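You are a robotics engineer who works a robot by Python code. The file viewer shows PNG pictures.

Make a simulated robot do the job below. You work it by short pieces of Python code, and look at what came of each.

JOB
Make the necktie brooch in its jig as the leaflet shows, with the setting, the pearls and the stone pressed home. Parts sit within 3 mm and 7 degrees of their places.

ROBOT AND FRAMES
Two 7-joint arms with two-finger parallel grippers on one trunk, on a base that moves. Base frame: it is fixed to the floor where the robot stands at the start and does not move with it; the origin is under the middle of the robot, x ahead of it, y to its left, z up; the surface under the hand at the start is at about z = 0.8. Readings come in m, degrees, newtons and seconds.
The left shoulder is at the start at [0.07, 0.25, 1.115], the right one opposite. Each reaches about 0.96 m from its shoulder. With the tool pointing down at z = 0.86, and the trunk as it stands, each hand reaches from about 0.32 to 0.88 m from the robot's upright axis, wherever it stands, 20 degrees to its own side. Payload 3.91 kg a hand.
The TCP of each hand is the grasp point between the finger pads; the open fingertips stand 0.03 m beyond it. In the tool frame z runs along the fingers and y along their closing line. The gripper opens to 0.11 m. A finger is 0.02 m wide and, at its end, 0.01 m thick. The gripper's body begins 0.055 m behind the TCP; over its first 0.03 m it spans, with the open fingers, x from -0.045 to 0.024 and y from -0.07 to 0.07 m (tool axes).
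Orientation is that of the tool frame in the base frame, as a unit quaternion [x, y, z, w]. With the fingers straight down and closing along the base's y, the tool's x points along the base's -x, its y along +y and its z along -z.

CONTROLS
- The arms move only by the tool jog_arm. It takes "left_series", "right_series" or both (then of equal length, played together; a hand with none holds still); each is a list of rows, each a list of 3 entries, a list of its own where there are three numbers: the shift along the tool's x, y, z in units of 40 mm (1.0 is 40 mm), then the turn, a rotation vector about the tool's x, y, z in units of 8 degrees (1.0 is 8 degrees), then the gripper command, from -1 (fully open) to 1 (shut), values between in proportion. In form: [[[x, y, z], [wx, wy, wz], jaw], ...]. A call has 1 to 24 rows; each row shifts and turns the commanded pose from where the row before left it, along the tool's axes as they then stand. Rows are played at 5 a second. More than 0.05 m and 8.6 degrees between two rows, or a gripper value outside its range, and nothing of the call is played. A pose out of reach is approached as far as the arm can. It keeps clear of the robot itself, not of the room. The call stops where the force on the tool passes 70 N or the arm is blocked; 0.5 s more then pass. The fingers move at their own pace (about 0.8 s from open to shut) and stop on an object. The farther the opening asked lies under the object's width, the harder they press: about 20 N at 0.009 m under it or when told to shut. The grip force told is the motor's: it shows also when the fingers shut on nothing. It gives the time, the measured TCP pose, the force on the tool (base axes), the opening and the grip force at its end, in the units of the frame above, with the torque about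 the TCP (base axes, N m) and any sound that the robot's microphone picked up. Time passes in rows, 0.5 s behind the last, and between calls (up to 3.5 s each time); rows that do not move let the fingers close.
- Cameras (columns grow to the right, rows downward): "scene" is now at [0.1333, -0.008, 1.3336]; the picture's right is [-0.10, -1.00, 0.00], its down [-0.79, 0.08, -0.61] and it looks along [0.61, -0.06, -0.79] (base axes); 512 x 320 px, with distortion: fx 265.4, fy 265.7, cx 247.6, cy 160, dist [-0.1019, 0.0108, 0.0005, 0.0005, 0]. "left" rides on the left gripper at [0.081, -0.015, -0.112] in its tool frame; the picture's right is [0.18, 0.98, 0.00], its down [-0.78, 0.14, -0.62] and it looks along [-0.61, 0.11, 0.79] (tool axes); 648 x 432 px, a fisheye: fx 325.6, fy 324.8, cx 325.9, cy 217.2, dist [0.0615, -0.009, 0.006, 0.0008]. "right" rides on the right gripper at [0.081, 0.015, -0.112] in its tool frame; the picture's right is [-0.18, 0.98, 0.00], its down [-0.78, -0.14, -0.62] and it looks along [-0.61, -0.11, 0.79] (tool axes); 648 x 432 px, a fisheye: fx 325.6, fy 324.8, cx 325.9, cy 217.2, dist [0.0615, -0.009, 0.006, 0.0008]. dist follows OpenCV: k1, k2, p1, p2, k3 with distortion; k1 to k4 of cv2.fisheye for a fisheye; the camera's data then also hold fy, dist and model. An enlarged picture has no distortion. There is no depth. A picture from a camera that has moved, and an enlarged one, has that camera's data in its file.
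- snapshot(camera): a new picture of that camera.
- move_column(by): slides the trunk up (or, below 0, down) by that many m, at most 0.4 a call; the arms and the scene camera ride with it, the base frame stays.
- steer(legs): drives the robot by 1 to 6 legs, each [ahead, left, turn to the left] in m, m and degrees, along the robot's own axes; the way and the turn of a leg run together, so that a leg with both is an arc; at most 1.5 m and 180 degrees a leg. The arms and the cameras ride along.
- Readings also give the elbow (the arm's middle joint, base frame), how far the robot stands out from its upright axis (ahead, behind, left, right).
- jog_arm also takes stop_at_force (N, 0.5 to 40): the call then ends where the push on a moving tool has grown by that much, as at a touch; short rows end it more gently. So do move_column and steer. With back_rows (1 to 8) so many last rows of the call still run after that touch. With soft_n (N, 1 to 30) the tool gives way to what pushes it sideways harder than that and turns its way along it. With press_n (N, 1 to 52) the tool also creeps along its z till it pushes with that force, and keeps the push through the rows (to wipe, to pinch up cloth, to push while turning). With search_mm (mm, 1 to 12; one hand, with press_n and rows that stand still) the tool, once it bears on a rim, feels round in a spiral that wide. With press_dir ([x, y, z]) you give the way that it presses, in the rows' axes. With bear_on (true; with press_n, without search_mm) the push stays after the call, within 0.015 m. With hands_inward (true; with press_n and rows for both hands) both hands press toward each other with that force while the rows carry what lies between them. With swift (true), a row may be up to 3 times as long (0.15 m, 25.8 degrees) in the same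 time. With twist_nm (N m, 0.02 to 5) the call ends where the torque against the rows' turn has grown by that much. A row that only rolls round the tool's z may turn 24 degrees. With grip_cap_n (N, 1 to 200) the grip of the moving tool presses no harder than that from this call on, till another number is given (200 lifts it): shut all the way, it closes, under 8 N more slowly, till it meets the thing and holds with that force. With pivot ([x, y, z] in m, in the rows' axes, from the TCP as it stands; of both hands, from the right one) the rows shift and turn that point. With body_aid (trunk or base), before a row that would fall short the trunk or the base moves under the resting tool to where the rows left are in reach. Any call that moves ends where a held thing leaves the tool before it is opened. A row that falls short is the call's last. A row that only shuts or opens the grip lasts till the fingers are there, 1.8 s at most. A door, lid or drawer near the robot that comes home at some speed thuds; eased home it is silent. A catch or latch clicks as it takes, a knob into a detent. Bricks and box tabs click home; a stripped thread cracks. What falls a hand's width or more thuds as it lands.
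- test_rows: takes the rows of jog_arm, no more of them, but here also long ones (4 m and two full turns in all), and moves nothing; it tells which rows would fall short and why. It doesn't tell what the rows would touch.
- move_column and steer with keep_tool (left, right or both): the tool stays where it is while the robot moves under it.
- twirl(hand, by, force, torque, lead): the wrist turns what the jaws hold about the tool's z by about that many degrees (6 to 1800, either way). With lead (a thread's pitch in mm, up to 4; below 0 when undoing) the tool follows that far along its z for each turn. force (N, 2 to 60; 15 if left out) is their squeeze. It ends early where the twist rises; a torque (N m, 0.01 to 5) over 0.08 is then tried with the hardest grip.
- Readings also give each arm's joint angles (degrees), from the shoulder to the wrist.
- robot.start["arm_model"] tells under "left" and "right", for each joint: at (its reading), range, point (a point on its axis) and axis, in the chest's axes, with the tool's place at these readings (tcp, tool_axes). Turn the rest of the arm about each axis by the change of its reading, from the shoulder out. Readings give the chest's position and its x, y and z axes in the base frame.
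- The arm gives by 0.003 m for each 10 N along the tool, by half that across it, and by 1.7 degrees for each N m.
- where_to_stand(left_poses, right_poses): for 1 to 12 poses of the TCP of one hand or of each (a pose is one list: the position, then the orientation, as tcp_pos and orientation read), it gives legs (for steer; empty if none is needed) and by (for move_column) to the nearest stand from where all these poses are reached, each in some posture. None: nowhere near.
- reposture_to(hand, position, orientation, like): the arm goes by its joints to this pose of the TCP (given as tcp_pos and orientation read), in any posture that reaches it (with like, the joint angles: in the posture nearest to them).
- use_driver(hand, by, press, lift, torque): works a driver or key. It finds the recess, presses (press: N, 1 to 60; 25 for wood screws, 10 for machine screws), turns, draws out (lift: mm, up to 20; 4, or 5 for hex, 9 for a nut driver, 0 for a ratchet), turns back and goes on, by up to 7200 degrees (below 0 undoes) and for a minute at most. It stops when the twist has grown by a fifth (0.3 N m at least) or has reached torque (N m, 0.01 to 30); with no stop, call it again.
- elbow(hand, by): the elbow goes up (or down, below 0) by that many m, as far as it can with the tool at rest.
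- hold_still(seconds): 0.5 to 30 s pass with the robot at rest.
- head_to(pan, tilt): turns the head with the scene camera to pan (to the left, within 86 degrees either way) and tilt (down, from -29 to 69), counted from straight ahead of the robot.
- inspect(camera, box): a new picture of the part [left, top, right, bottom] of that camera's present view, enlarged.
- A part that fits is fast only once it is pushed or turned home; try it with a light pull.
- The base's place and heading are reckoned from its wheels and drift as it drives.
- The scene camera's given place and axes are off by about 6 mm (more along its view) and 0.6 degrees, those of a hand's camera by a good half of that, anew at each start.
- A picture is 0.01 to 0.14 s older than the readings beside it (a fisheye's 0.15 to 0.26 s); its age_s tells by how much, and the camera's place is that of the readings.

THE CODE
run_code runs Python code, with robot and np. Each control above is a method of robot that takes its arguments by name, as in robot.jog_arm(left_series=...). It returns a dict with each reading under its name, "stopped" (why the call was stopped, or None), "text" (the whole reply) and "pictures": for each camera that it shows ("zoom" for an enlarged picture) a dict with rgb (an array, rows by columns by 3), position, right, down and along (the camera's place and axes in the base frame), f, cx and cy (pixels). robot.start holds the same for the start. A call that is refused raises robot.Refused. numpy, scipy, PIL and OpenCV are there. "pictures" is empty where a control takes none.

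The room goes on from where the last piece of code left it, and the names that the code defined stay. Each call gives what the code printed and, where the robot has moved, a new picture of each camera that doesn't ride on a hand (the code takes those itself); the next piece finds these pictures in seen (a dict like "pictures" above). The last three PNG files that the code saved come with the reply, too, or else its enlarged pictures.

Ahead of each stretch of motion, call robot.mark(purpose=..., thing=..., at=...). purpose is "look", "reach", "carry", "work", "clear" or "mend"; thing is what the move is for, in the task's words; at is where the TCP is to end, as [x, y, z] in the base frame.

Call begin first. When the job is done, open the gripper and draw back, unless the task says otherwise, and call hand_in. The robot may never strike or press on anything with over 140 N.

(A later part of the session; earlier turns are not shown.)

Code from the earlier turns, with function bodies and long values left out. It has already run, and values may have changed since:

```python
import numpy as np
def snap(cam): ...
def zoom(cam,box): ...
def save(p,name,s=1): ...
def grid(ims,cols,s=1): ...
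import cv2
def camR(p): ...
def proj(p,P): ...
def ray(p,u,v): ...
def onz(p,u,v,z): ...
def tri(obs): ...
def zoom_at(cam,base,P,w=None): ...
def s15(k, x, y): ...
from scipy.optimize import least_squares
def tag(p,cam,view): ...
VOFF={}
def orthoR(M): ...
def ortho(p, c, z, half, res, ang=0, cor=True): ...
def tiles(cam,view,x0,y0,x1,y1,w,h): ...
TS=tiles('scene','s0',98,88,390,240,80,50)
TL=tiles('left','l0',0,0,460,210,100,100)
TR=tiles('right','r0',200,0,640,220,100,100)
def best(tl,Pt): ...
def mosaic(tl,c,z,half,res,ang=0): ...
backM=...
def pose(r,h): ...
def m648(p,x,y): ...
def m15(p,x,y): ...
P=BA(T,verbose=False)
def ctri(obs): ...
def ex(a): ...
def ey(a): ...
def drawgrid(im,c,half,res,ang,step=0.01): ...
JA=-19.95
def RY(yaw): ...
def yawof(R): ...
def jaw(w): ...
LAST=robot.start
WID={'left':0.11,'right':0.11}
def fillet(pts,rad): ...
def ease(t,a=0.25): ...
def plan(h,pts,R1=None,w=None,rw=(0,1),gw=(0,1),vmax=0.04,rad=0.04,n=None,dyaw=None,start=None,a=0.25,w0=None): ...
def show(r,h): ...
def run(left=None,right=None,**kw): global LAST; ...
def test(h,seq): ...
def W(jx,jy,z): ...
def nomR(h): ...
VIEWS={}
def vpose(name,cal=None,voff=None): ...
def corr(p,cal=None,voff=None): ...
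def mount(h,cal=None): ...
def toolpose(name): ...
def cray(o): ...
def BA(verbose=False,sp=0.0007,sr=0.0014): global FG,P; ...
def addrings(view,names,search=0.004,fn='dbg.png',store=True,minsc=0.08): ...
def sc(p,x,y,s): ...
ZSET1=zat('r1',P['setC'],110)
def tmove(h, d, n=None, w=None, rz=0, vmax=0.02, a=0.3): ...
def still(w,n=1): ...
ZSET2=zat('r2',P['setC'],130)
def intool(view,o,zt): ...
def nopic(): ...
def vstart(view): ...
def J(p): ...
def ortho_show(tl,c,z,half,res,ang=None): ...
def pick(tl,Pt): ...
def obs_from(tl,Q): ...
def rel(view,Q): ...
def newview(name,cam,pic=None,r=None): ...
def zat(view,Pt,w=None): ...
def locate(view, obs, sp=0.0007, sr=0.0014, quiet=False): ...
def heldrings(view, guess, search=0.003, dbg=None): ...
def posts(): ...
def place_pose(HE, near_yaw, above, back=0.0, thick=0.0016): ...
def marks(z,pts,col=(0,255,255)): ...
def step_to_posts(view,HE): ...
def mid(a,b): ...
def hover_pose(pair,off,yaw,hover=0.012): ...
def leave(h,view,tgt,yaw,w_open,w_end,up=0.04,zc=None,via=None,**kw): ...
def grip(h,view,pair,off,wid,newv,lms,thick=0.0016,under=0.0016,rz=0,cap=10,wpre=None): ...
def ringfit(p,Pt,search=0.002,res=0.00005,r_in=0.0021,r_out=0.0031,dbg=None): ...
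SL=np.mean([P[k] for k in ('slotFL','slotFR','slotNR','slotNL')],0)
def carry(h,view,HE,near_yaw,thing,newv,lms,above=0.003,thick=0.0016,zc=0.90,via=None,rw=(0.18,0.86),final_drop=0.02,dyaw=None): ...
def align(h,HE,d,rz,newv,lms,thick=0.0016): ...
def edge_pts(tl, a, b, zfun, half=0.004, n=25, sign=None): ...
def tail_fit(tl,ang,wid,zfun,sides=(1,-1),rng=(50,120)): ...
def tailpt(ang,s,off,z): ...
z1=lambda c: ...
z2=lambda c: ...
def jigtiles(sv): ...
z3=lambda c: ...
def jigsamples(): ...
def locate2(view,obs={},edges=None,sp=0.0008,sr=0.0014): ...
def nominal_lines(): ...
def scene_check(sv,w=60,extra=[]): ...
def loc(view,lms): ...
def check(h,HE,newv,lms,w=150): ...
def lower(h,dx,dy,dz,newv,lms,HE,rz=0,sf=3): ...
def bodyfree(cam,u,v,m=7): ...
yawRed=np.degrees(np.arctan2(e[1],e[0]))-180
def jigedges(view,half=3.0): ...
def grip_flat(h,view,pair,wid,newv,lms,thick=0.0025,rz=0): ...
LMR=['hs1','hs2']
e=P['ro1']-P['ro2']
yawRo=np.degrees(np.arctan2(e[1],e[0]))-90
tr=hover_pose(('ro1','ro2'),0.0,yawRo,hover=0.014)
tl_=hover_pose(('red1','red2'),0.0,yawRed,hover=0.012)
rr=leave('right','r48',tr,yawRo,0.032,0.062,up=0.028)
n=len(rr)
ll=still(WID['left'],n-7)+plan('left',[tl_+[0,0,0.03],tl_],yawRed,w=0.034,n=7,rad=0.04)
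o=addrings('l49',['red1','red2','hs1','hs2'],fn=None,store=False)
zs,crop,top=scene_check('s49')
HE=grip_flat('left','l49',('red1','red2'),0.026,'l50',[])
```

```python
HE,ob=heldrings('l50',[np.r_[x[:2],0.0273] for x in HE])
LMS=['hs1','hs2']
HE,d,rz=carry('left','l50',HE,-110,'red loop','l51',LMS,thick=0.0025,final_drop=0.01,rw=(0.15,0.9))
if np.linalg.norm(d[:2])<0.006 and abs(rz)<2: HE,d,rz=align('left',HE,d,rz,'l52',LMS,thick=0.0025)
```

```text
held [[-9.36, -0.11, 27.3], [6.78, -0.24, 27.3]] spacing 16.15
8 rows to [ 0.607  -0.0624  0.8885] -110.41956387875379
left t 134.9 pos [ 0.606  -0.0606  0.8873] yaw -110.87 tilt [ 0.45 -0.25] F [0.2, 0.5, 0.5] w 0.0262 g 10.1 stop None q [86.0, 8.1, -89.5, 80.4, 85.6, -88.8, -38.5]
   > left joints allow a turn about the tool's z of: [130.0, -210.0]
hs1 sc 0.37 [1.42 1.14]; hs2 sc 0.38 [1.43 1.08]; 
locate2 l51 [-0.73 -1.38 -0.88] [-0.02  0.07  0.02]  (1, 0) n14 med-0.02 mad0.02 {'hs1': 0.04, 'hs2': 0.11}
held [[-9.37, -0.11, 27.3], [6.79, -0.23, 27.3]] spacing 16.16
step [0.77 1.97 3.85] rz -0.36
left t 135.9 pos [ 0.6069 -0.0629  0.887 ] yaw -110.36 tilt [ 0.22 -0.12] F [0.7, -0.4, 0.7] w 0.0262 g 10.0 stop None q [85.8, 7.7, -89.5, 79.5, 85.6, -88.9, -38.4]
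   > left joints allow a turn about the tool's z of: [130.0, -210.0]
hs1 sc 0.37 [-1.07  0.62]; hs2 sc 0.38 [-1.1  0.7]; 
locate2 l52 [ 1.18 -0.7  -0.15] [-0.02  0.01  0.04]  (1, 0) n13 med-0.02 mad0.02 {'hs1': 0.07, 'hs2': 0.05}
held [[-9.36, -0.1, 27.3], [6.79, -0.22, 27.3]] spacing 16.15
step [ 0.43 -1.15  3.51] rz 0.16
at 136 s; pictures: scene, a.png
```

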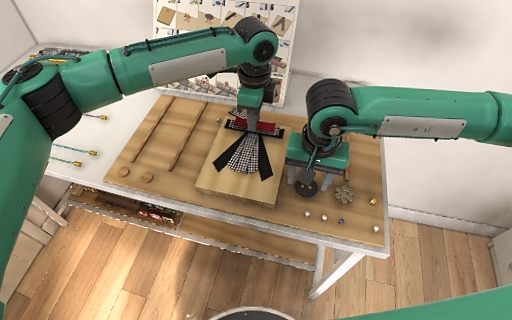

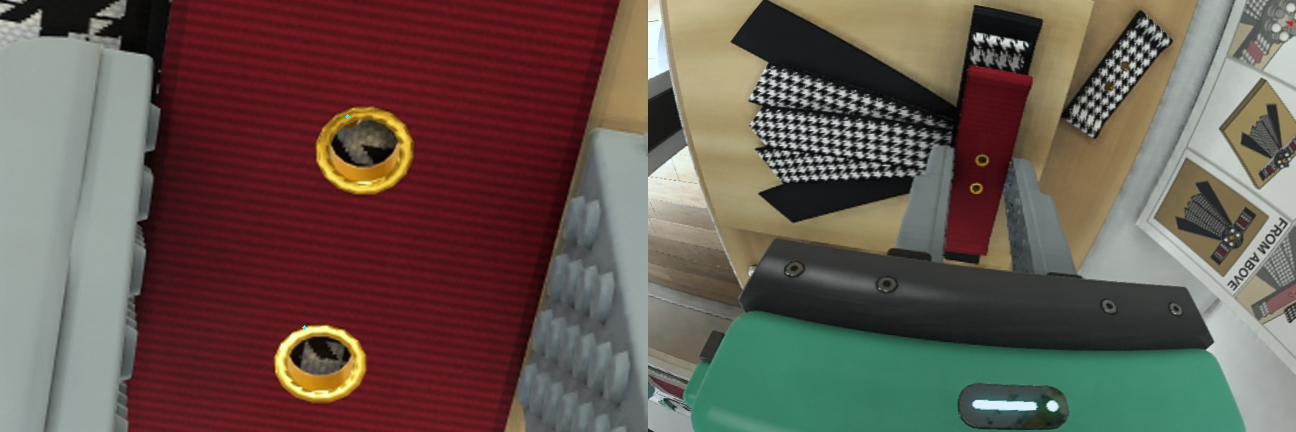

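```python
z=lower('left',0.0004,-0.0007,0.0094,'l53',LMS,HE)
```

```text
left t 137.2 pos [ 0.6071 -0.0628  0.8782] yaw -110.36 tilt [ 0.22 -0.12] F [-0.3, -0.4, 1.0] w 0.0262 g 9.8 stop None q [85.1, 7.7, -89.9, 79.3, 85.0, -88.3, -38.6]
   > left joints allow a turn about the tool's z of: [130.0, -210.0]
hs1 sc 0.37 [-0.36  0.83]; hs2 sc 0.39 [-0.37  0.81]; 
locate2 l53 [ 0.58 -0.91 -0.32] [-0.02  0.02  0.04]  (1, 0) n13 med-0.02 mad0.02 {'hs1': 0.05, 'hs2': 0.06}
tips [ 6.8579 -1.2676 21.8465] [-9.1419 -1.192  21.8013] jig z 46.5636590680157
held [[-9.37, -0.1, 27.3], [6.77, -0.22, 27.3]] spacing 16.14
at 137 s; pictures: scene, a.png
```

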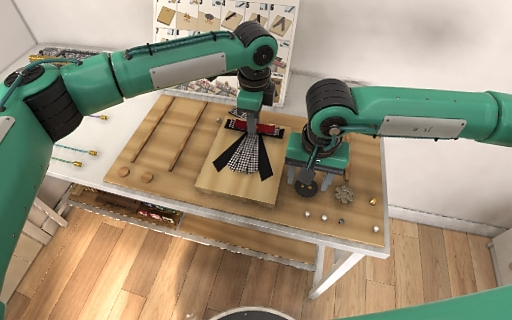

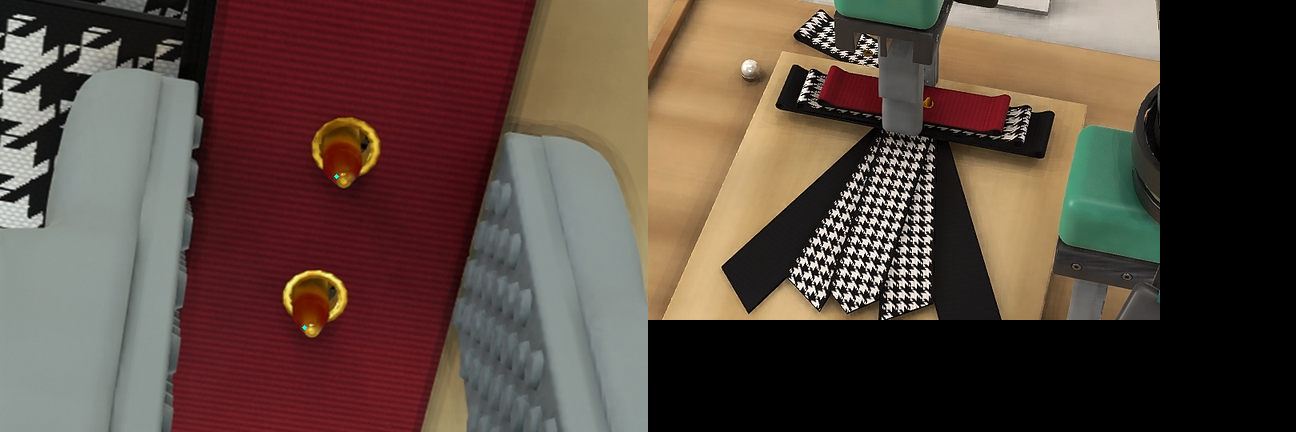

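```python
e=P['hs1']-P['hs2'];yaw=np.degrees(np.arctan2(e[1],e[0]))-180;print(yaw)
tgt=hover_pose(('hs1','hs2'),0.001,yaw,hover=0.024)
robot.mark(purpose='reach',thing='short checked loop',at=(tgt-[0,0,0.025]).tolist())
s=toolpose('l53');rows=still(0.032,1);WID['left']=0.032
rows+=plan('left',[np.r_[s[0][:2],0.899],np.r_[tgt[:2],0.899],tgt],yaw,w=0.0315,start=s,vmax=0.025,rad=0.016,rw=(0.25,0.9))
r=run(left=rows)
newview('l54','left');o=addrings('l54',['hs1','hs2'],fn=None,store=False);locate('l54',o)
print([rel('l54',P[k])*1000 for k in ('hs1','hs2')])
zs,crop,top=scene_check('s54');save(grid([top,crop,VIEWS['l54']['pic']['rgb']],3),'b.png')
```

```text
-130.23522628155445
left t 139.8 pos [ 0.6932 -0.0371  0.8633] yaw -130.31 tilt [-0.2   0.16] F [0.2, -1.0, 0.0] w 0.0316 g 0.0 stop None q [84.8, 4.2, -90.2, 60.5, 85.6, -87.0, -74.0]
   > left joints allow a turn about the tool's z of: [90.0, -250.0]
hs1 sc 0.37 [-0.08  1.08]; hs2 sc 0.34 [-0.06  0.94]; 
locate l54 [ 0.1  -0.83  0.15] [-0.03 -0.    0.  ] res mm {'hs1': 0.08, 'hs2': 0.06}
[array([ 6.8631,  1.0824, 51.9493]), array([-9.1062,  1.0917, 51.9718])]
locate2 s54 [ 0.16  0.23 -1.27] [-0.04 -0.05  0.05]  (1, 0) n23 med-0.03 mad0.03 (-1, 0) n21 med-0.00 mad0.03 (0, 1) n32 med-0.00 mad0.05 (0, -1) n20 med0.01 mad0.02 {}
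at 140 s; pictures: scene, b.png
```

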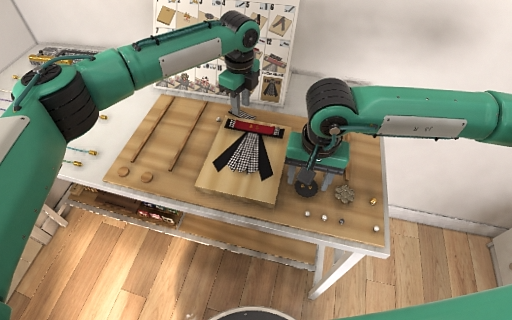

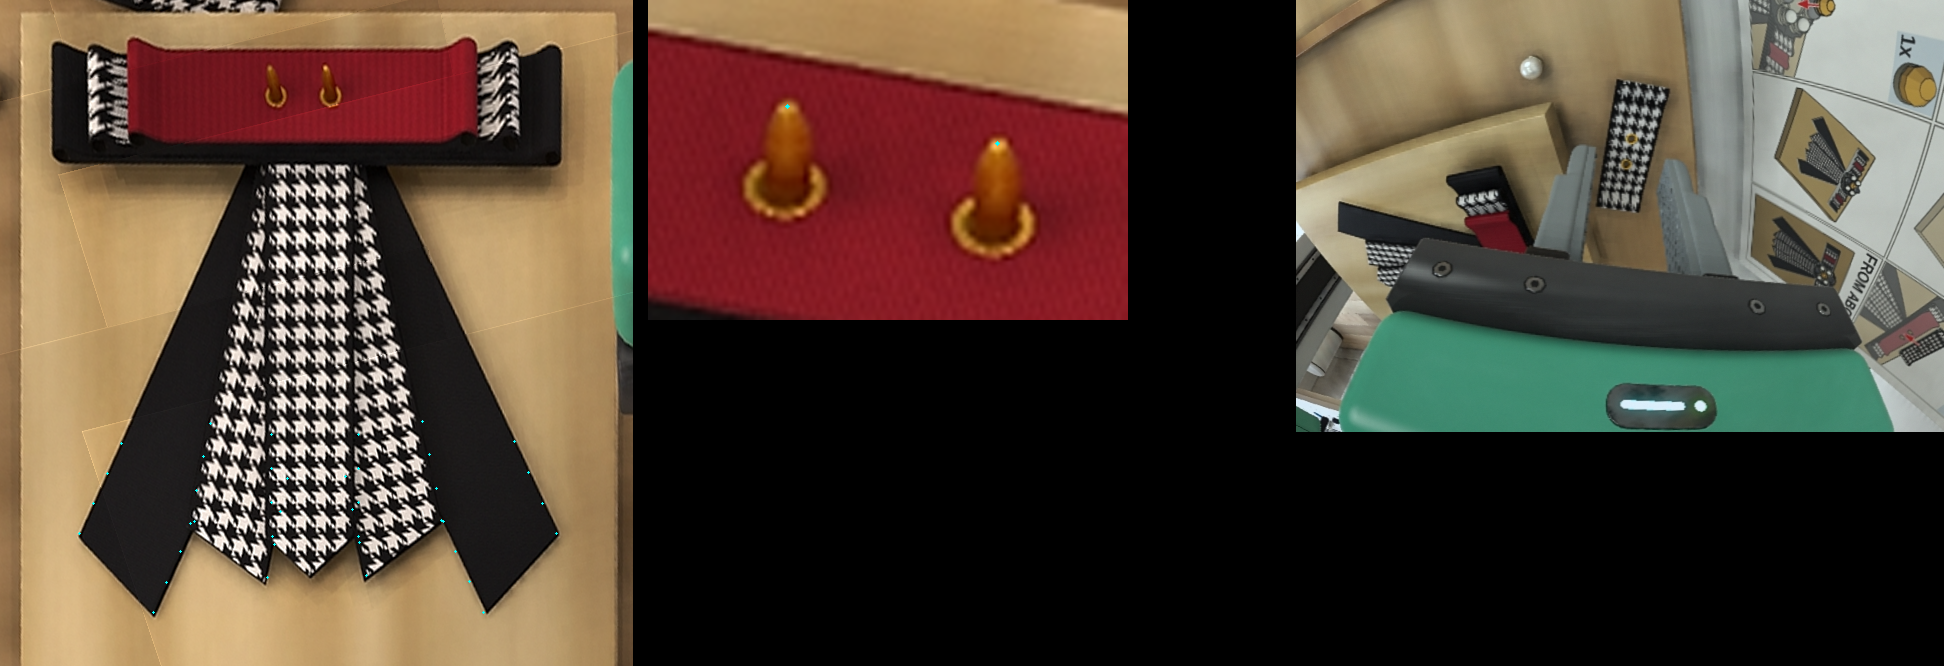

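```python
P['pL']=W(-0.2,8.95,P['pL'][2]);P['pR']=W(-0.2,-7.05,P['pR'][2])
def grip_flat(h,view,pair,wid,newv,lms,thick=0.0025,rz=0,offx=0):
    d=(rel(view,P[pair[0]])+rel(view,P[pair[1]]))/2;dz=d[2]+thick-0.030;print('move',d[:2]*1000,dz*1000)
    rows=tmove(h,[d[0]+offx,d[1],0.004],n=1,rz=rz)+tmove(h,[0,0,dz-0.007],n=int(np.ceil((dz-0.007)/0.0045)),a=0.05)+tmove(h,[0,0,0.0055],n=3,a=0.05)
    run(**{h:rows},stop_at_force=2)
    q=pose(LAST,h)[0][2]-0.030-(P[pair[0]][2]-thick);print('fingertips above support',q*1000)
    if q>0.002: return None
    run(**{h:tmove(h,[0,0,-0.0002],n=1)+still(wid-0.014,1)},grip_cap_n=10)
    newview(newv,h);o=addrings(newv,lms,fn=None,store=False) if lms else {}
    if o:locate(newv,o)
    g=[rel(newv,P[k]) for k in pair];print('map',np.array(g)*1000)
    g=[np.r_[x[:2],0.0298-thick] for x in g]
    HE,ob=heldrings(newv,g);p,R=toolpose(newv)
    save(zat(newv,p+R@[0,0,0.027],140),'a.png',0.7)
    return HE
HE=grip_flat('left','l54',('hs1','hs2'),0.026,'l55',[],offx=0.001)
```

```text
move [-1.1216  1.0871] 24.460525973829174
left t 142.0 pos [ 0.6944 -0.0383  0.8401] yaw -130.31 tilt [-0.15  0.06] F [0.3, -0.1, 0.9] w 0.0316 g 0.1 stop stopped in row 8 (left hand): the force on the tool changed by as much as was asked; the commanded pose now lies on the row's line, as far along as the tool got q [82.8, 3.7, -90.6, 59.3, 84.2, -85.5, -74.5]
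   > left joints allow a turn about the tool's z of: [90.0, -250.0]
   > stopped in row 8 (left hand): the force on the tool changed by as much as was asked; the commanded pose now lies on the row's line, as far along as the tool got
fingertips above support 0.8778299974029347
left t 143.0 pos [ 0.6948 -0.0387  0.8402] yaw -130.20 tilt [-0.35  0.22] F [0.3, 0.5, 1.4] w 0.0266 g 9.5 stop None q [82.8, 3.5, -90.6, 58.9, 84.3, -85.6, -74.6]
   > left joints allow a turn about the tool's z of: [90.0, -250.0]
map [[ 7.4306 -0.36   28.0088]
 [-8.5387 -0.3781 28.0246]]
held [[6.88, -0.24, 27.3], [-9.13, -0.21, 27.3]] spacing 16.01
at 143 s; pictures: scene, a.png
```

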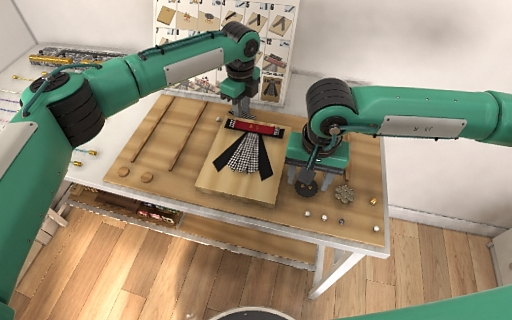

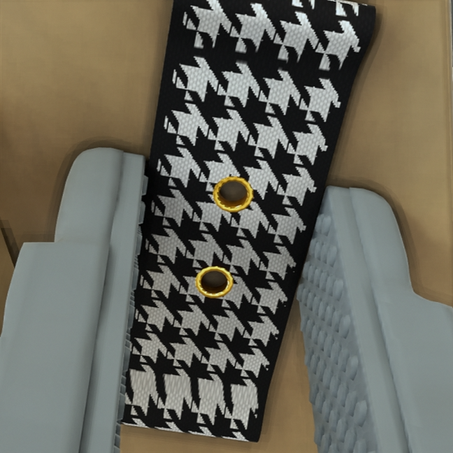

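```python
def ztail(x,y):
    s=np.hypot(x,y);return SL[2]+(0.0093 if abs(y)<13 else 0.0078 if y<0 else 0.0062)-0.0035*s/130
TXP=[(x,y) for x in (-50,-65,-80,-95,-110) for y in (0,)]+[(-95,21),(-110,24),(-95,-21),(-110,-24),(-122,22),(-122,-22)]
def track(view,ref,pts=TXP,search=0.003,minsc=0.75):
    out={};b=corr(VIEWS[view]['pic']);rp=VIEWS[ref]['pic']
    for x,y in pts:
        Q=W(x,y,ztail(x,y));res=0.0001
        t,m,_=ortho(rp,Q,Q[2],0.005,res,JA)
        if not m.all():continue
        im,m2,back=ortho(VIEWS[view]['pic'],Q,Q[2],0.005+search,res,JA)
        if not m2.all():continue
        s=cv2.matchTemplate(cv2.cvtColor(im,cv2.COLOR_RGB2GRAY),cv2.cvtColor(t,cv2.COLOR_RGB2GRAY),cv2.TM_CCOEFF_NORMED)
        i,j=np.unravel_index(s.argmax(),s.shape)
        if s.max()<minsc or min(i,j)==0 or max(i,j)==s.shape[0]-1:continue
        Q2=back(j+(t.shape[1]-1)/2,i+(t.shape[0]-1)/2);u,v=proj(b,Q2)[0];k=f't{x}_{y}';P[k]=Q;out[k]=(VIEWS[view]['pic'],u,v)
    return out
REF={'left':'l53'}
def loc(view,lms):
    o=addrings(view,lms,fn=None,store=False,minsc=0.15) if lms else {}
    if REF.get(VIEWS[view]['cam']):o.update(track(view,REF[VIEWS[view]['cam']]))
    if o:locate(view,o,quiet=True)
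    return locate2(view,o)
sv=dict(VOFF);VOFF.pop('l52');locate('l52',track('l52','l53'));print(rel('l52',posts())*1000);VOFF.update(sv);print(rel('l52',posts())*1000)
HE,d,rz=carry('left','l55',HE,-110,'short checked loop','l56',[],thick=0.0025,final_drop=0.008,rw=(0.35,0.9))
```

```text
locate l52 [ 1.15 -0.86  0.26] [-0.02 -0.02  0.04] res mm {'t-50_0': 0.05, 't-65_0': 0.03, 't-80_0': 0.02, 't-95_0': 0.02, 't-110_0': 0.07, 't-95_21': 0.02, 't-110_24': 0.05, 't-95_-21': 0.1, 't-110_-24': 0.07, 't-122_22': 0.04, 't-122_-22': 0.06}
[-0.7303 -1.1577 31.2147]
[-0.8525 -1.067  30.8117]
6 rows to [ 0.6072 -0.0627  0.8885] -110.0745568154743
left t 144.6 pos [ 0.6065 -0.0615  0.8889] yaw -110.20 tilt [ 0.07 -0.51] F [0.2, 0.1, -0.3] w 0.0266 g 9.1 stop None q [85.0, 8.0, -88.1, 80.0, 84.7, -89.8, -38.3]
   > left joints allow a turn about the tool's z of: [130.0, -210.0]
locate2 l56 [ 1.16 -0.64  1.18] [-0.12 -0.07  0.03]  (1, 0) n15 med0.00 mad0.02 {'t-50_0': 0.1, 't-65_0': 0.07, 't-80_0': 0.06, 't-95_0': 0.03, 't-110_0': 0.02, 't-95_21': 0.03, 't-110_24': 0.08, 't-95_-21': 0.04, 't-110_-24': 0.06, 't-122_22': 0.05, 't-122_-22': 0.05}
held [[6.87, -0.22, 27.3], [-9.16, -0.19, 27.3]] spacing 16.03
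step [-0.23 -0.24  6.97] rz -0.08
at 145 s; pictures: scene, a.png
```

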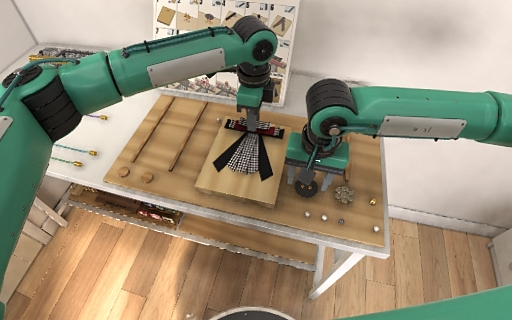

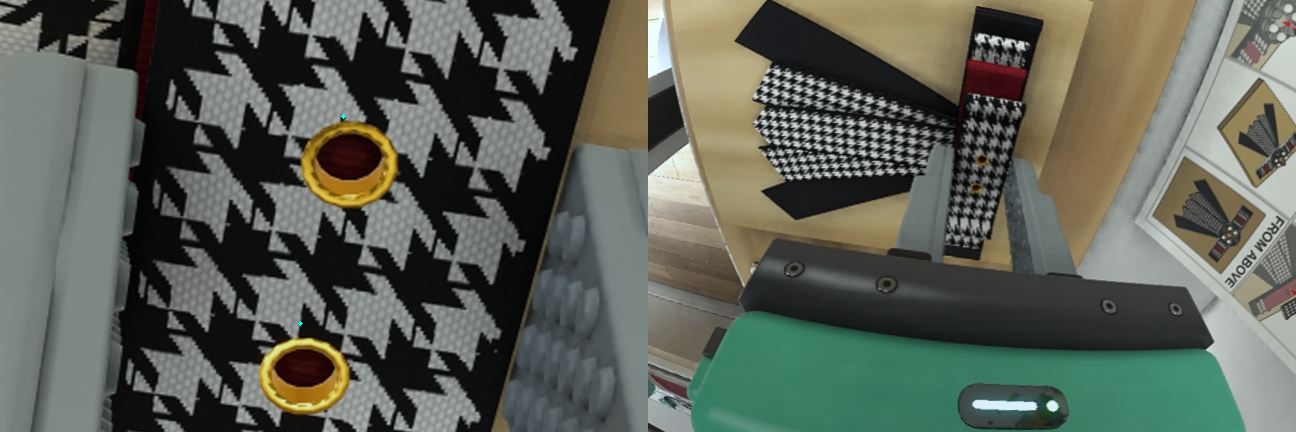

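```python
HE,d,rz=align('left',HE,d,rz,'l57',[],thick=0.002)
```

```text
left t 145.6 pos [ 0.6074 -0.0617  0.8834] yaw -110.20 tilt [ 0.07 -0.51] F [0.3, 0.0, -0.2] w 0.0266 g 9.2 stop None q [84.6, 8.0, -88.3, 79.8, 84.4, -89.4, -38.5]
   > left joints allow a turn about the tool's z of: [130.0, -210.0]
locate2 l57 [ 1.05 -0.39  0.21] [-0.06 -0.04  0.  ]  (1, 0) n14 med-0.00 mad0.03 {'t-50_0': 0.03, 't-65_0': 0.03, 't-80_0': 0.11, 't-95_0': 0.05, 't-110_0': 0.07, 't-95_21': 0.02, 't-110_24': 0.1, 't-95_-21': 0.03, 't-110_-24': 0.05, 't-122_22': 0.1, 't-122_-22': 0.04}
held [[6.88, -0.22, 27.3], [-9.16, -0.21, 27.3]] spacing 16.03
step [-0.49 -0.06  1.32] rz -0.19
at 146 s; pictures: scene, a.png
```

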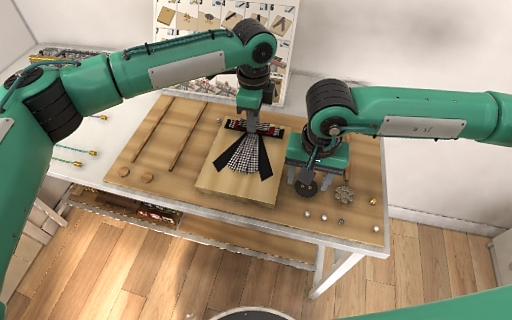

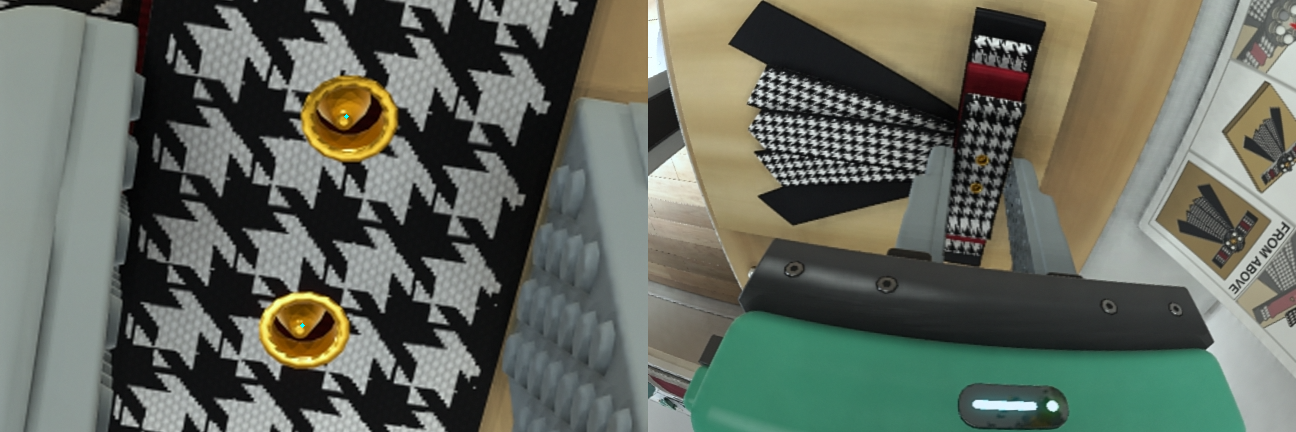

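```python
run(left=tmove('left',[-0.0005,-0.0002,0.0053],n=3,a=0.1),stop_at_force=3)
newview('l58','left');loc('l58',[]);print(rel('l58',posts())*1000,rel('l58',SL)*1000)
save(marks(zat('l58',posts(),120),[P['pL'],P['pR']])[108:540],'a.png')
```

```text
left t 146.5 pos [ 0.6097 -0.0624  0.8761] yaw -110.20 tilt [ 0.1  -0.35] F [0.7, 0.3, -0.2] w 0.0266 g 9.4 stop None q [84.1, 7.8, -88.6, 79.3, 84.0, -89.1, -38.7]
   > left joints allow a turn about the tool's z of: [130.0, -210.0]
locate2 l58 [ 0.2  -0.47  1.58] [-0.04  0.07  0.  ]  (1, 0) n14 med0.01 mad0.05 {'t-50_0': 0.14, 't-65_0': 0.15, 't-80_0': 0.19, 't-95_0': 0.29, 't-110_0': 0.36, 't-95_21': 0.12, 't-110_24': 0.1, 't-95_-21': 0.16, 't-110_-24': 0.18, 't-122_22': 0.08, 't-122_-22': 0.13}
[-1.1806 -1.192  22.5967] [-1.9732 -1.0243 47.3408]
at 147 s; pictures: scene, a.png
```

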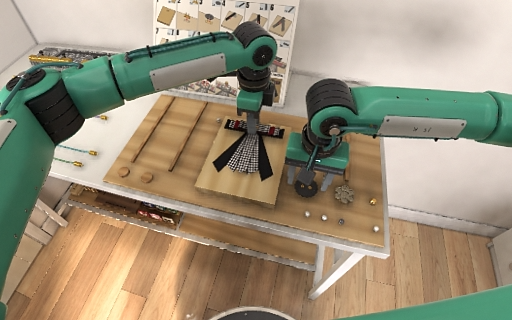

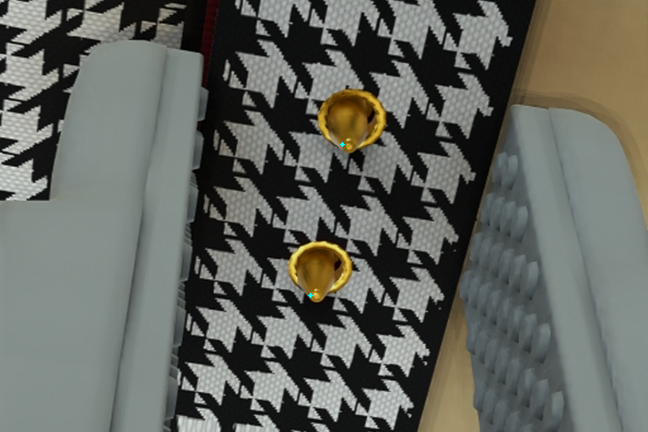

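```python
newview('r58','right');loc('r58',['ro1','ro2'])
zb=SL[2]-0.0218
PG={'w1':(977,838),'w2':(1045,863),'d1':(1113,888),'w3':(1250,937),'d2':(1184,342),'w4':(619,233)}
PE={k:backM(*v)+[0.002,-0.002,0] for k,v in PG.items()}
for k in PE:print(k,J(PE[k]).round(1))
ZP={k:zat('r58',PE[k],50) for k in ('w1','w2','d1','w3')};ZP['set']=zat('r58',P['setC'],100);ZP['stone']=zat('r58',P['stone'],50)
ims=[cv2.resize(q['rgb'],(432,432),interpolation=cv2.INTER_AREA) for q in ZP.values() if q is not None]
print([k for k,q in ZP.items() if q is not None])
save(grid(ims+[VIEWS['r58']['pic']['rgb'][:,:432]],3),'a.png')
```

```text
ro1 sc 0.40 [-0.31 -0.99]; ro2 sc 0.41 [-0.35 -1.  ]; 
locate2 r58 [ 0.68 -0.19 -1.04] [ 0.31 -0.07 -0.02]  (0, 1) n5 med-0.03 mad0.03 (0, -1) n13 med0.03 mad0.11 {'ro1': 0.16, 'ro2': 0.07}
w1 [-190.3 -160.7  -16. ]
w2 [-190.5 -196.9  -16. ]
d1 [-190.6 -233.1  -16. ]
w3 [-190.3 -305.9  -16. ]
d2 [  78.1 -173.4  -16. ]
w4 [ 33.  110.8 -16. ]
['w1', 'w2', 'd1', 'w3', 'set', 'stone']
at 147 s; pictures: a.png
```

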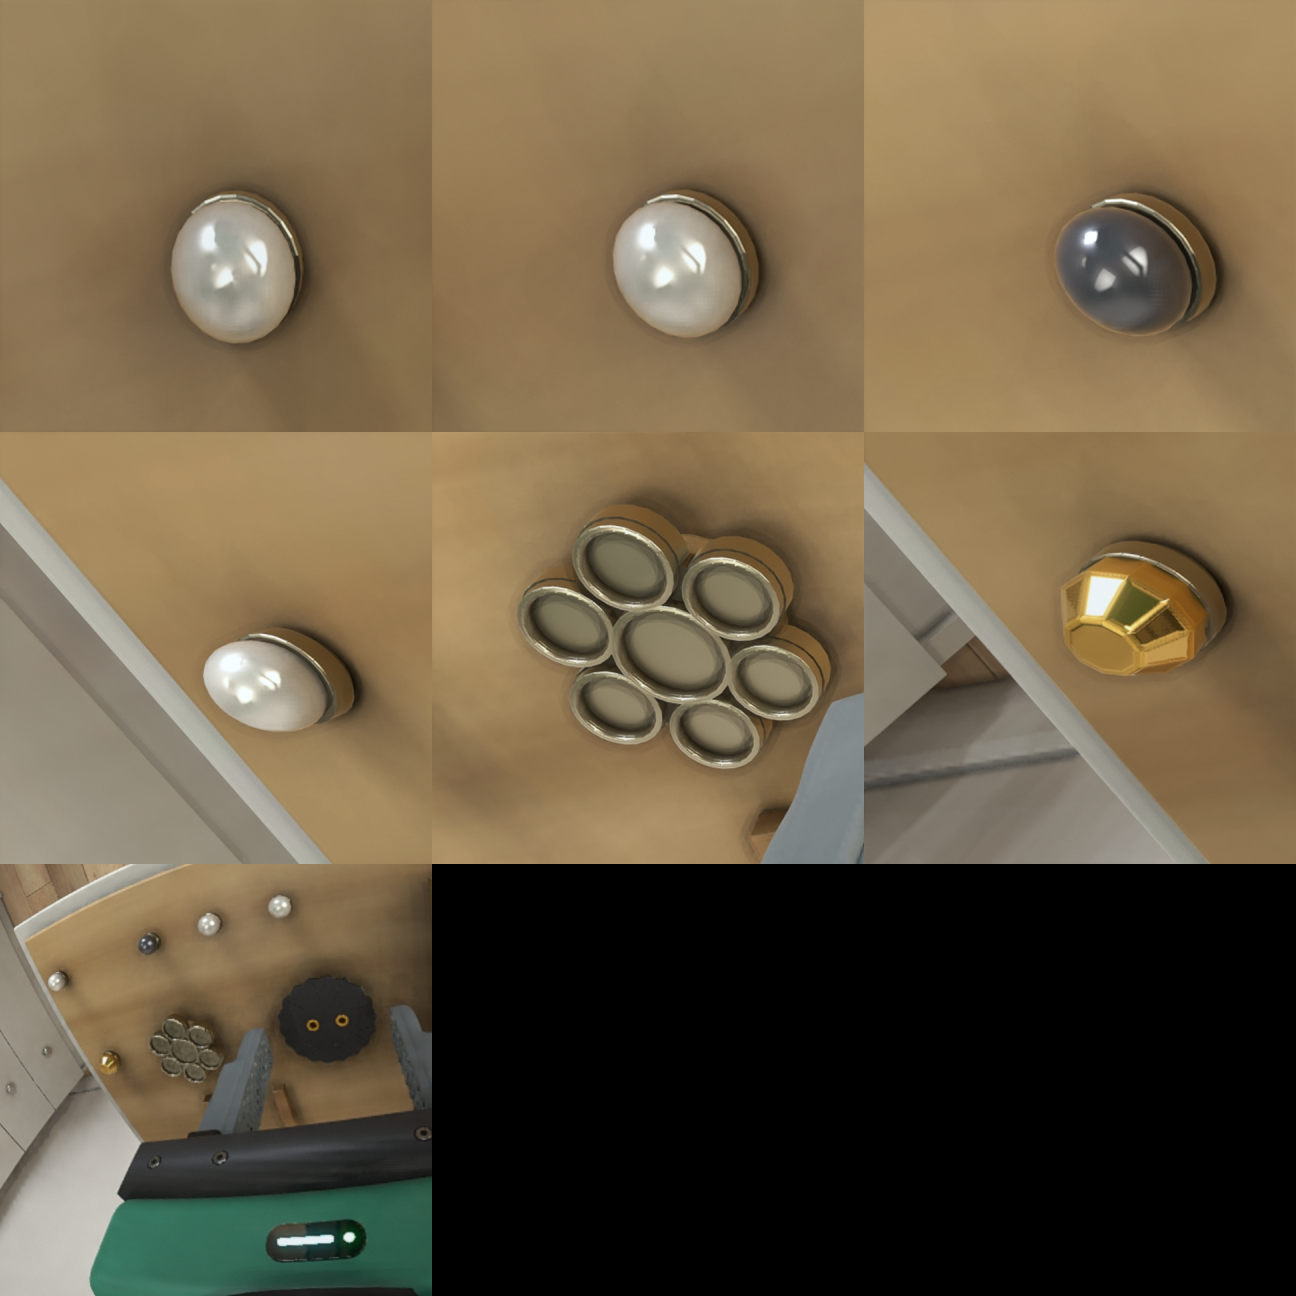

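```python
VOFF.pop('r58');o=addrings('r58',['ro1','ro2'],fn=None,store=False);locate('r58',o)
ims=[]
for q in (ZSET1,ZSET2,ZP['set'],best(TR,P['setC'])):
    im,m,back=ortho(q,P['setC'],P['setC'][2],0.028,0.0001,JA)
    for a in range(6):
        c=(279.5-158*np.sin(np.radians(60*a)),279.5-158*np.cos(np.radians(60*a)));cv2.circle(im,(int(c[0]),int(c[1])),66,(0,255,255),1)
    cv2.circle(im,(280,280),84,(0,255,255),1);ims.append(im)
print(J(P['setC']),J(P['stone']))
save(grid(ims,2),'a.png')
```

```text
ro1 sc 0.40 [-0.31 -0.99]; ro2 sc 0.41 [-0.35 -0.99]; 
locate r58 [ 0.32  0.87 -0.06] [ 0.03 -0.01  0.02] res mm {'ro1': 0.02, 'ro2': 0.02}
[-124.1067 -234.785    -7.0607] [-123.6701 -300.1713   -9.0606]
at 147 s; pictures: a.png
```

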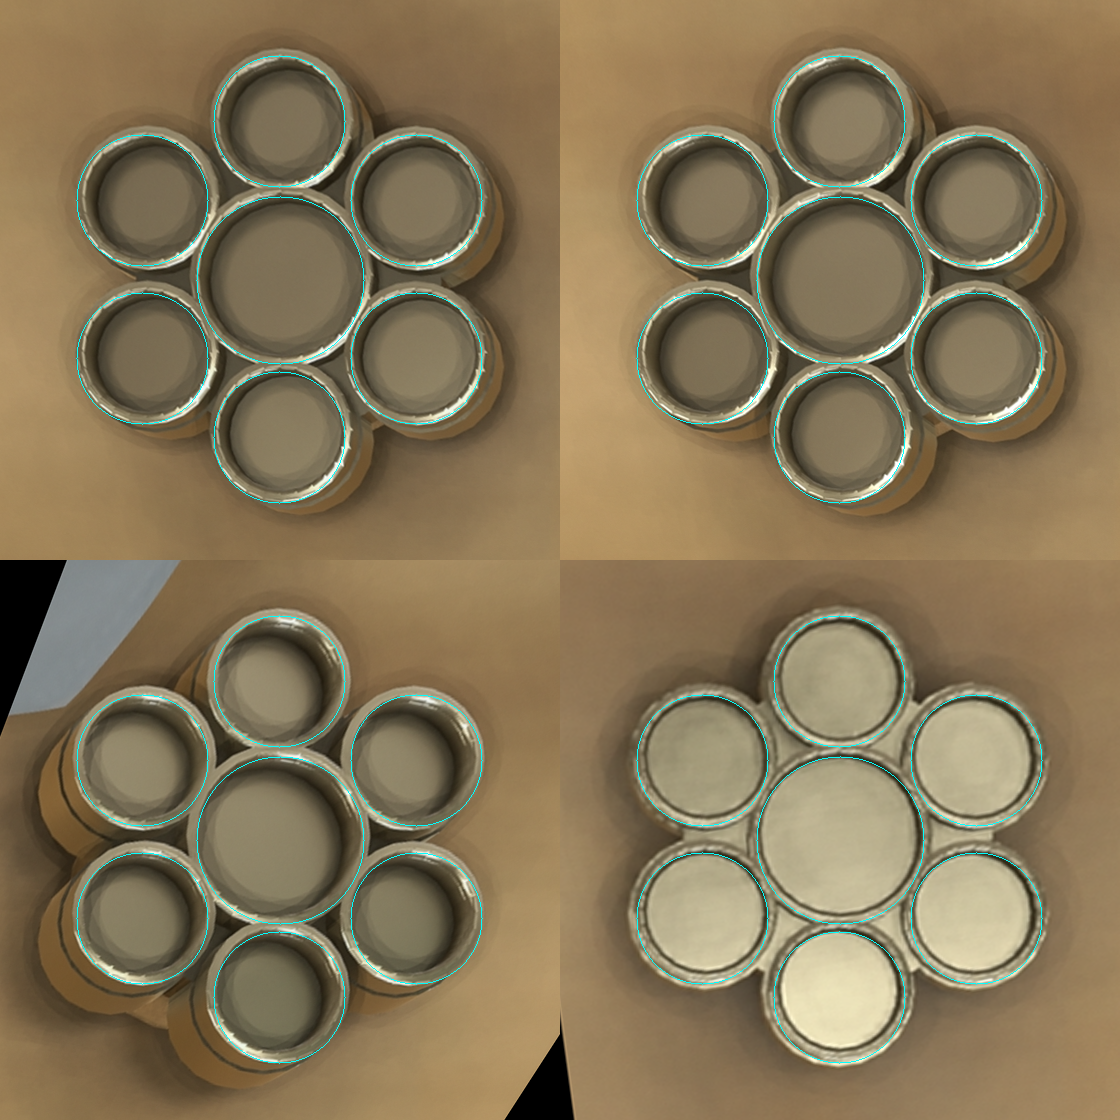

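```python
def facing(p,Q,half=0.009,res=0.00005):
    cp=corr(p);a=Q-cp['position'];D=np.linalg.norm(a);a/=D
    r_=np.cross(a,[0,0,1.]);r_/=np.linalg.norm(r_);dn=np.cross(a,r_)
    n=int(2*half/res);ii,jj=(np.mgrid[0:n,0:n]-(n-1)/2)*res
    uv=proj(cp,(Q+jj[...,None]*r_+ii[...,None]*dn).reshape(-1,3)).astype(np.float32).reshape(n,n,2)
    im=cv2.remap(p['rgb'],uv[...,0],uv[...,1],cv2.INTER_CUBIC)
    fwd=lambda X:np.array([[(n-1)/2+((x-cp['position'])*D/((x-cp['position'])@a)+cp['position']-Q)@v/res for v in (r_,dn)] for x in np.atleast_2d(X)])
    return im,(lambda c,r:Q+(c-(n-1)/2)*res*r_+(r-(n-1)/2)*res*dn),fwd
def spherefit(p,Q,rs=0.0055,search=0.003,dbg=None,arc=(150,390)):
    res=0.00005;im,back,fwd=facing(p,Q,rs+search+0.0015,res)
    lab=cv2.GaussianBlur(cv2.cvtColor(im,cv2.COLOR_RGB2LAB).astype(np.float32),(0,0),2)*np.array([0.5,1,2],np.float32)
    gx=cv2.Sobel(lab,cv2.CV_32F,1,0);gy=cv2.Sobel(lab,cv2.CV_32F,0,1)
    th=np.radians(np.linspace(arc[0],arc[1],60));U=np.stack([np.cos(th),np.sin(th)],1);c0=(im.shape[0]-1)/2;rad=rs/res
    g=np.arange(-search/res,search/res+1,2);CX,CY=np.meshgrid(c0+g,c0+g);S=0
    for u in U:
        G=np.minimum(np.linalg.norm(gx*u[0]+gy*u[1],axis=2),25)
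        S=S+cv2.remap(cv2.blur(G,(5,5)),(CX+rad*u[0]).astype(np.float32),(CY+rad*u[1]).astype(np.float32),cv2.INTER_LINEAR)
    k=np.unravel_index(S.argmax(),S.shape);c=np.array([CX[k],CY[k]])
    for wd in (0.0006,0.0003):
        rr=np.arange(rad-wd/res,rad+wd/res+.1,0.5);xy=(c+U[:,None,:]*rr[None,:,None]).astype(np.float32)
        G=np.linalg.norm(np.diff(cv2.remap(lab,xy[...,0],xy[...,1],cv2.INTER_LINEAR),axis=1),axis=2);pts=c+U*(rr[G.argmax(1)]+.25)[:,None]
        s=least_squares(lambda x:np.r_[np.linalg.norm(pts-x[:2],axis=1)-x[2],(x[2]-rs/res)*0.3],np.r_[c,rad],loss='cauchy',f_scale=1.5);c=s.x[:2];rad=s.x[2]
    Q2=back(*c);u,v=proj(corr(p),Q2)[0]
    if dbg is not None:
        d=im.copy();cv2.circle(d,(int(c[0]*16),int(c[1]*16)),int(rad*16),(0,255,255),1,shift=4);dbg.append(cv2.resize(d,(240,240),interpolation=cv2.INTER_AREA))
    return (p,u,v),rad*res,Q2
dbg=[]
for k in ('w1','w2','d1','w3','d2','w4'):
    ob=[];rs=[]
    for p in [ZP.get(k)]+[best(t,PE[k]) for t in ((TS,) if k in ZP else (TS,TL,TR) if k=='d2' else (TS,TL))]:
        if p is None:continue
        o,r_,Q=spherefit(p,PE[k],dbg=dbg,search=0.004);ob.append(o);rs.append(r_*1000)
    X,res=ctri(ob);P[k]=X;print(k,J(X).round(2),(res*1000).round(2),np.round(rs,2))
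save(grid(dbg,7),'a.png')
```

```text
w1 [-187.34 -160.75  -14.56] [0. 0.] [5.3  5.21]
w2 [-187.39 -196.72  -14.66] [0.05 0.05] [5.29 5.2 ]
d1 [-187.43 -232.82  -14.7 ] [0. 0.] [5.08 4.98]
w3 [-187.49 -304.98  -14.85] [0.03 0.03] [5.28 5.22]
d2 [  79.74 -172.88  -14.01] [0.28 0.27 0.11] [5.02 4.94 4.87]
w4 [ 35.19 109.77 -13.73] [0.04 0.04] [5.07 5.26]
at 147 s; pictures: a.png
```

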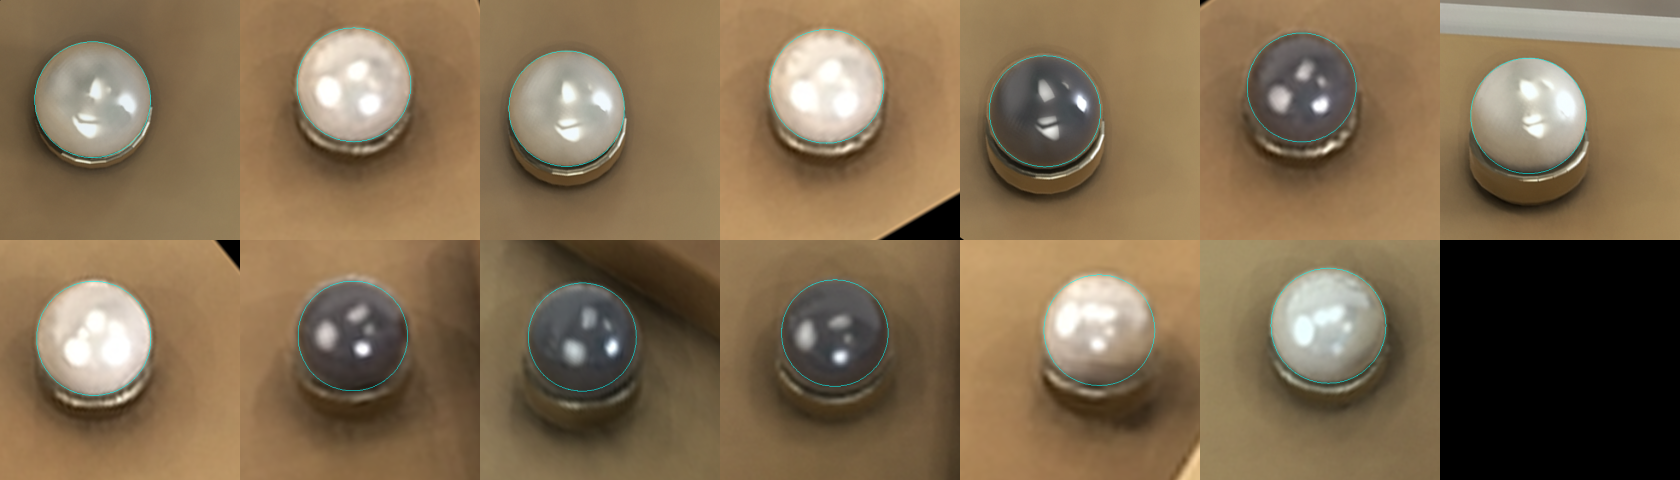

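```python
tgt=W(33,195,0.90)
robot.mark(purpose='clear',thing='short checked loop',at=tgt.tolist())
s=toolpose('l58');rows=tmove('left',[0,0,-0.0005],n=1)+still(0.032,1);WID['left']=0.032
rows+=plan('left',[s[0]+[0,0,0.03],tgt],JA-90,w=0.017,start=s,gw=(0.4,1),vmax=0.036,rad=0.02)
r=run(left=rows)
zs,crop,top=scene_check('s59')
newview('r59','right');o=addrings('r59',['ro1','ro2'],fn=None,store=False);locate('r59',o)
print([rel('r59',P[k])*1000 for k in ('ro1','ro2')])
im,m,back=ortho(zat('r59',mid('ro1','ro2'),150),mid('ro1','ro2'),P['ro1'][2]-0.0005,0.032,0.0001,JA)
save(grid([top,crop,im],3),'b.png')
```

```text
left t 149.4 pos [0.7016 0.1087 0.9007] yaw -110.04 tilt [0.12 0.23] F [-0.5, -0.1, -0.4] w 0.0174 g 0.1 stop None q [86.7, 22.2, -87.3, 73.0, 86.3, -90.4, -59.3]
   > left joints allow a turn about the tool's z of: [110.0, -230.0]
locate2 s59 [ 0.32  0.17 -1.14] [-0.04 -0.04  0.04]  (1, 0) n25 med-0.01 mad0.04 (-1, 0) n20 med-0.01 mad0.06 (0, 1) n32 med0.05 mad0.05 (0, -1) n19 med0.01 mad0.03 {}
ro1 sc 0.41 [ 0.09 -1.69]; ro2 sc 0.41 [ 0.13 -1.72]; 
locate r59 [ 0.01  1.49 -0.24] [0.04 0.   0.01] res mm {'ro1': 0.02, 'ro2': 0.03}
[array([ 0.2438,  6.9004, 40.7727]), array([ 0.1927, -9.0983, 40.7588])]
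at 149 s; pictures: scene, b.png
```

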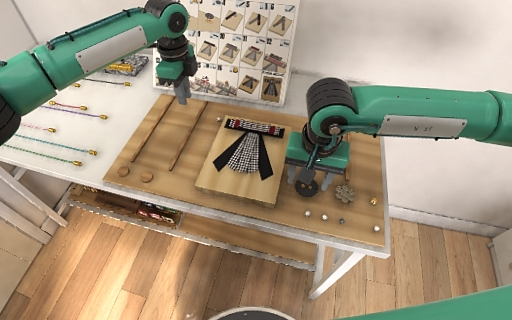

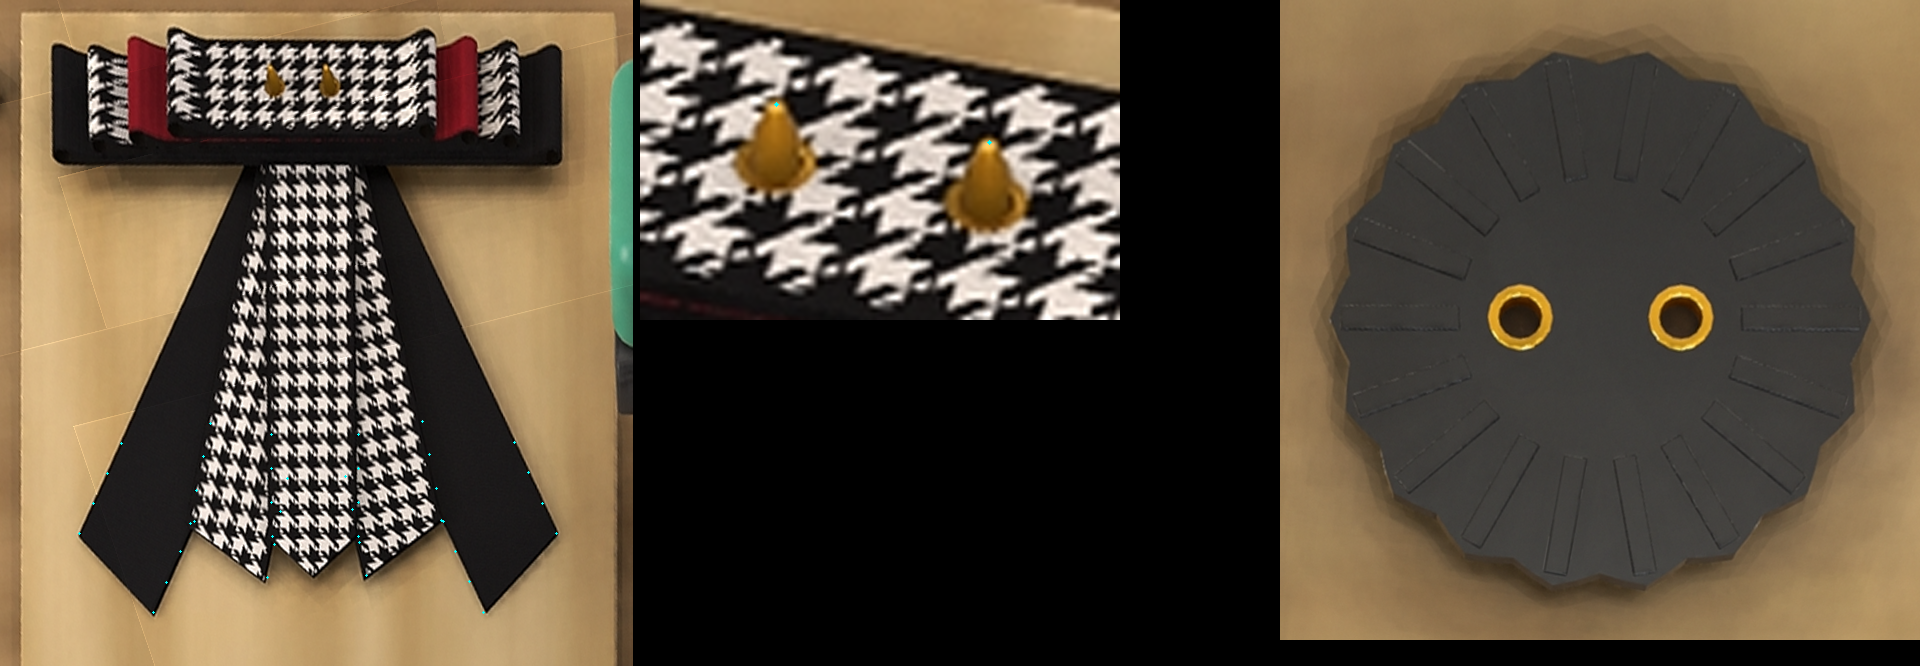

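```python
P['pL']=W(-0.1,8.95,P['pL'][2]);P['pR']=W(-0.1,-7.05,P['pR'][2])
tr=hover_pose(('ro1','ro2'),0.0,yawRo-90,hover=0.007)
robot.mark(purpose='reach',thing='rosette',at=(tr-[0,0,0.010]).tolist())
r=run(right=plan('right',[tr],yawRo-90,w=0.061,start=toolpose('r59')))
newview('r60','right');o=addrings('r60',['ro1','ro2'],fn=None,store=False);locate('r60',o)
d=(rel('r60',P['ro1'])+rel('r60',P['ro2']))/2;print(d*1000)
if np.linalg.norm(d[:2])<0.004:
    HE,dbg=grip('right','r60',('ro1','ro2'),0.0,0.053,'r61',[],thick=0.0023,under=0.0015)
    p,R=toolpose('r61');save(grid([zat('r61',p+R@[0,0,0.027],190)['rgb'],VIEWS['r61']['pic']['rgb']],2),'a.png')
```

```text
right t 152.4 pos [ 0.4394 -0.1625  0.8558] yaw -110.20 tilt [-0.09 -0.07] F [1.0, 0.5, 0.0] w 0.0625 g 0.0 stop None q [73.2, 45.9, -83.0, 126.9, -102.5, 92.9, 10.1]
   > right joints allow a turn about the tool's z of: [170.0, -180.0]
ro1 sc 0.42 [0.54 0.01]; ro2 sc 0.41 [ 0.41 -0.05]; 
locate r60 [-0.44  0.   -0.02] [ 0.    0.01 -0.  ] res mm {'ro1': 0.07, 'ro2': 0.06}
[ 0.1201  0.7497 36.3484]
move [ 0.1201  0.7497 11.1484]
right t 154.6 pos [ 0.4394 -0.1626  0.8458] yaw -110.11 tilt [ 0.16 -0.03] F [0.2, -0.2, 0.0] w 0.053 g 8.9 stop None q [72.3, 45.8, -83.6, 126.5, -103.9, 92.1, 9.8]
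   > right joints allow a turn about the tool's z of: [170.0, -180.0]

map [[ 6.9233  0.8517 26.5623]
 [-9.0754  0.8584 26.5432]]
held [[7.84, -0.07, 26.56], [-8.27, -0.06, 26.54]] spacing 16.11
at 155 s; pictures: scene, a.png
```

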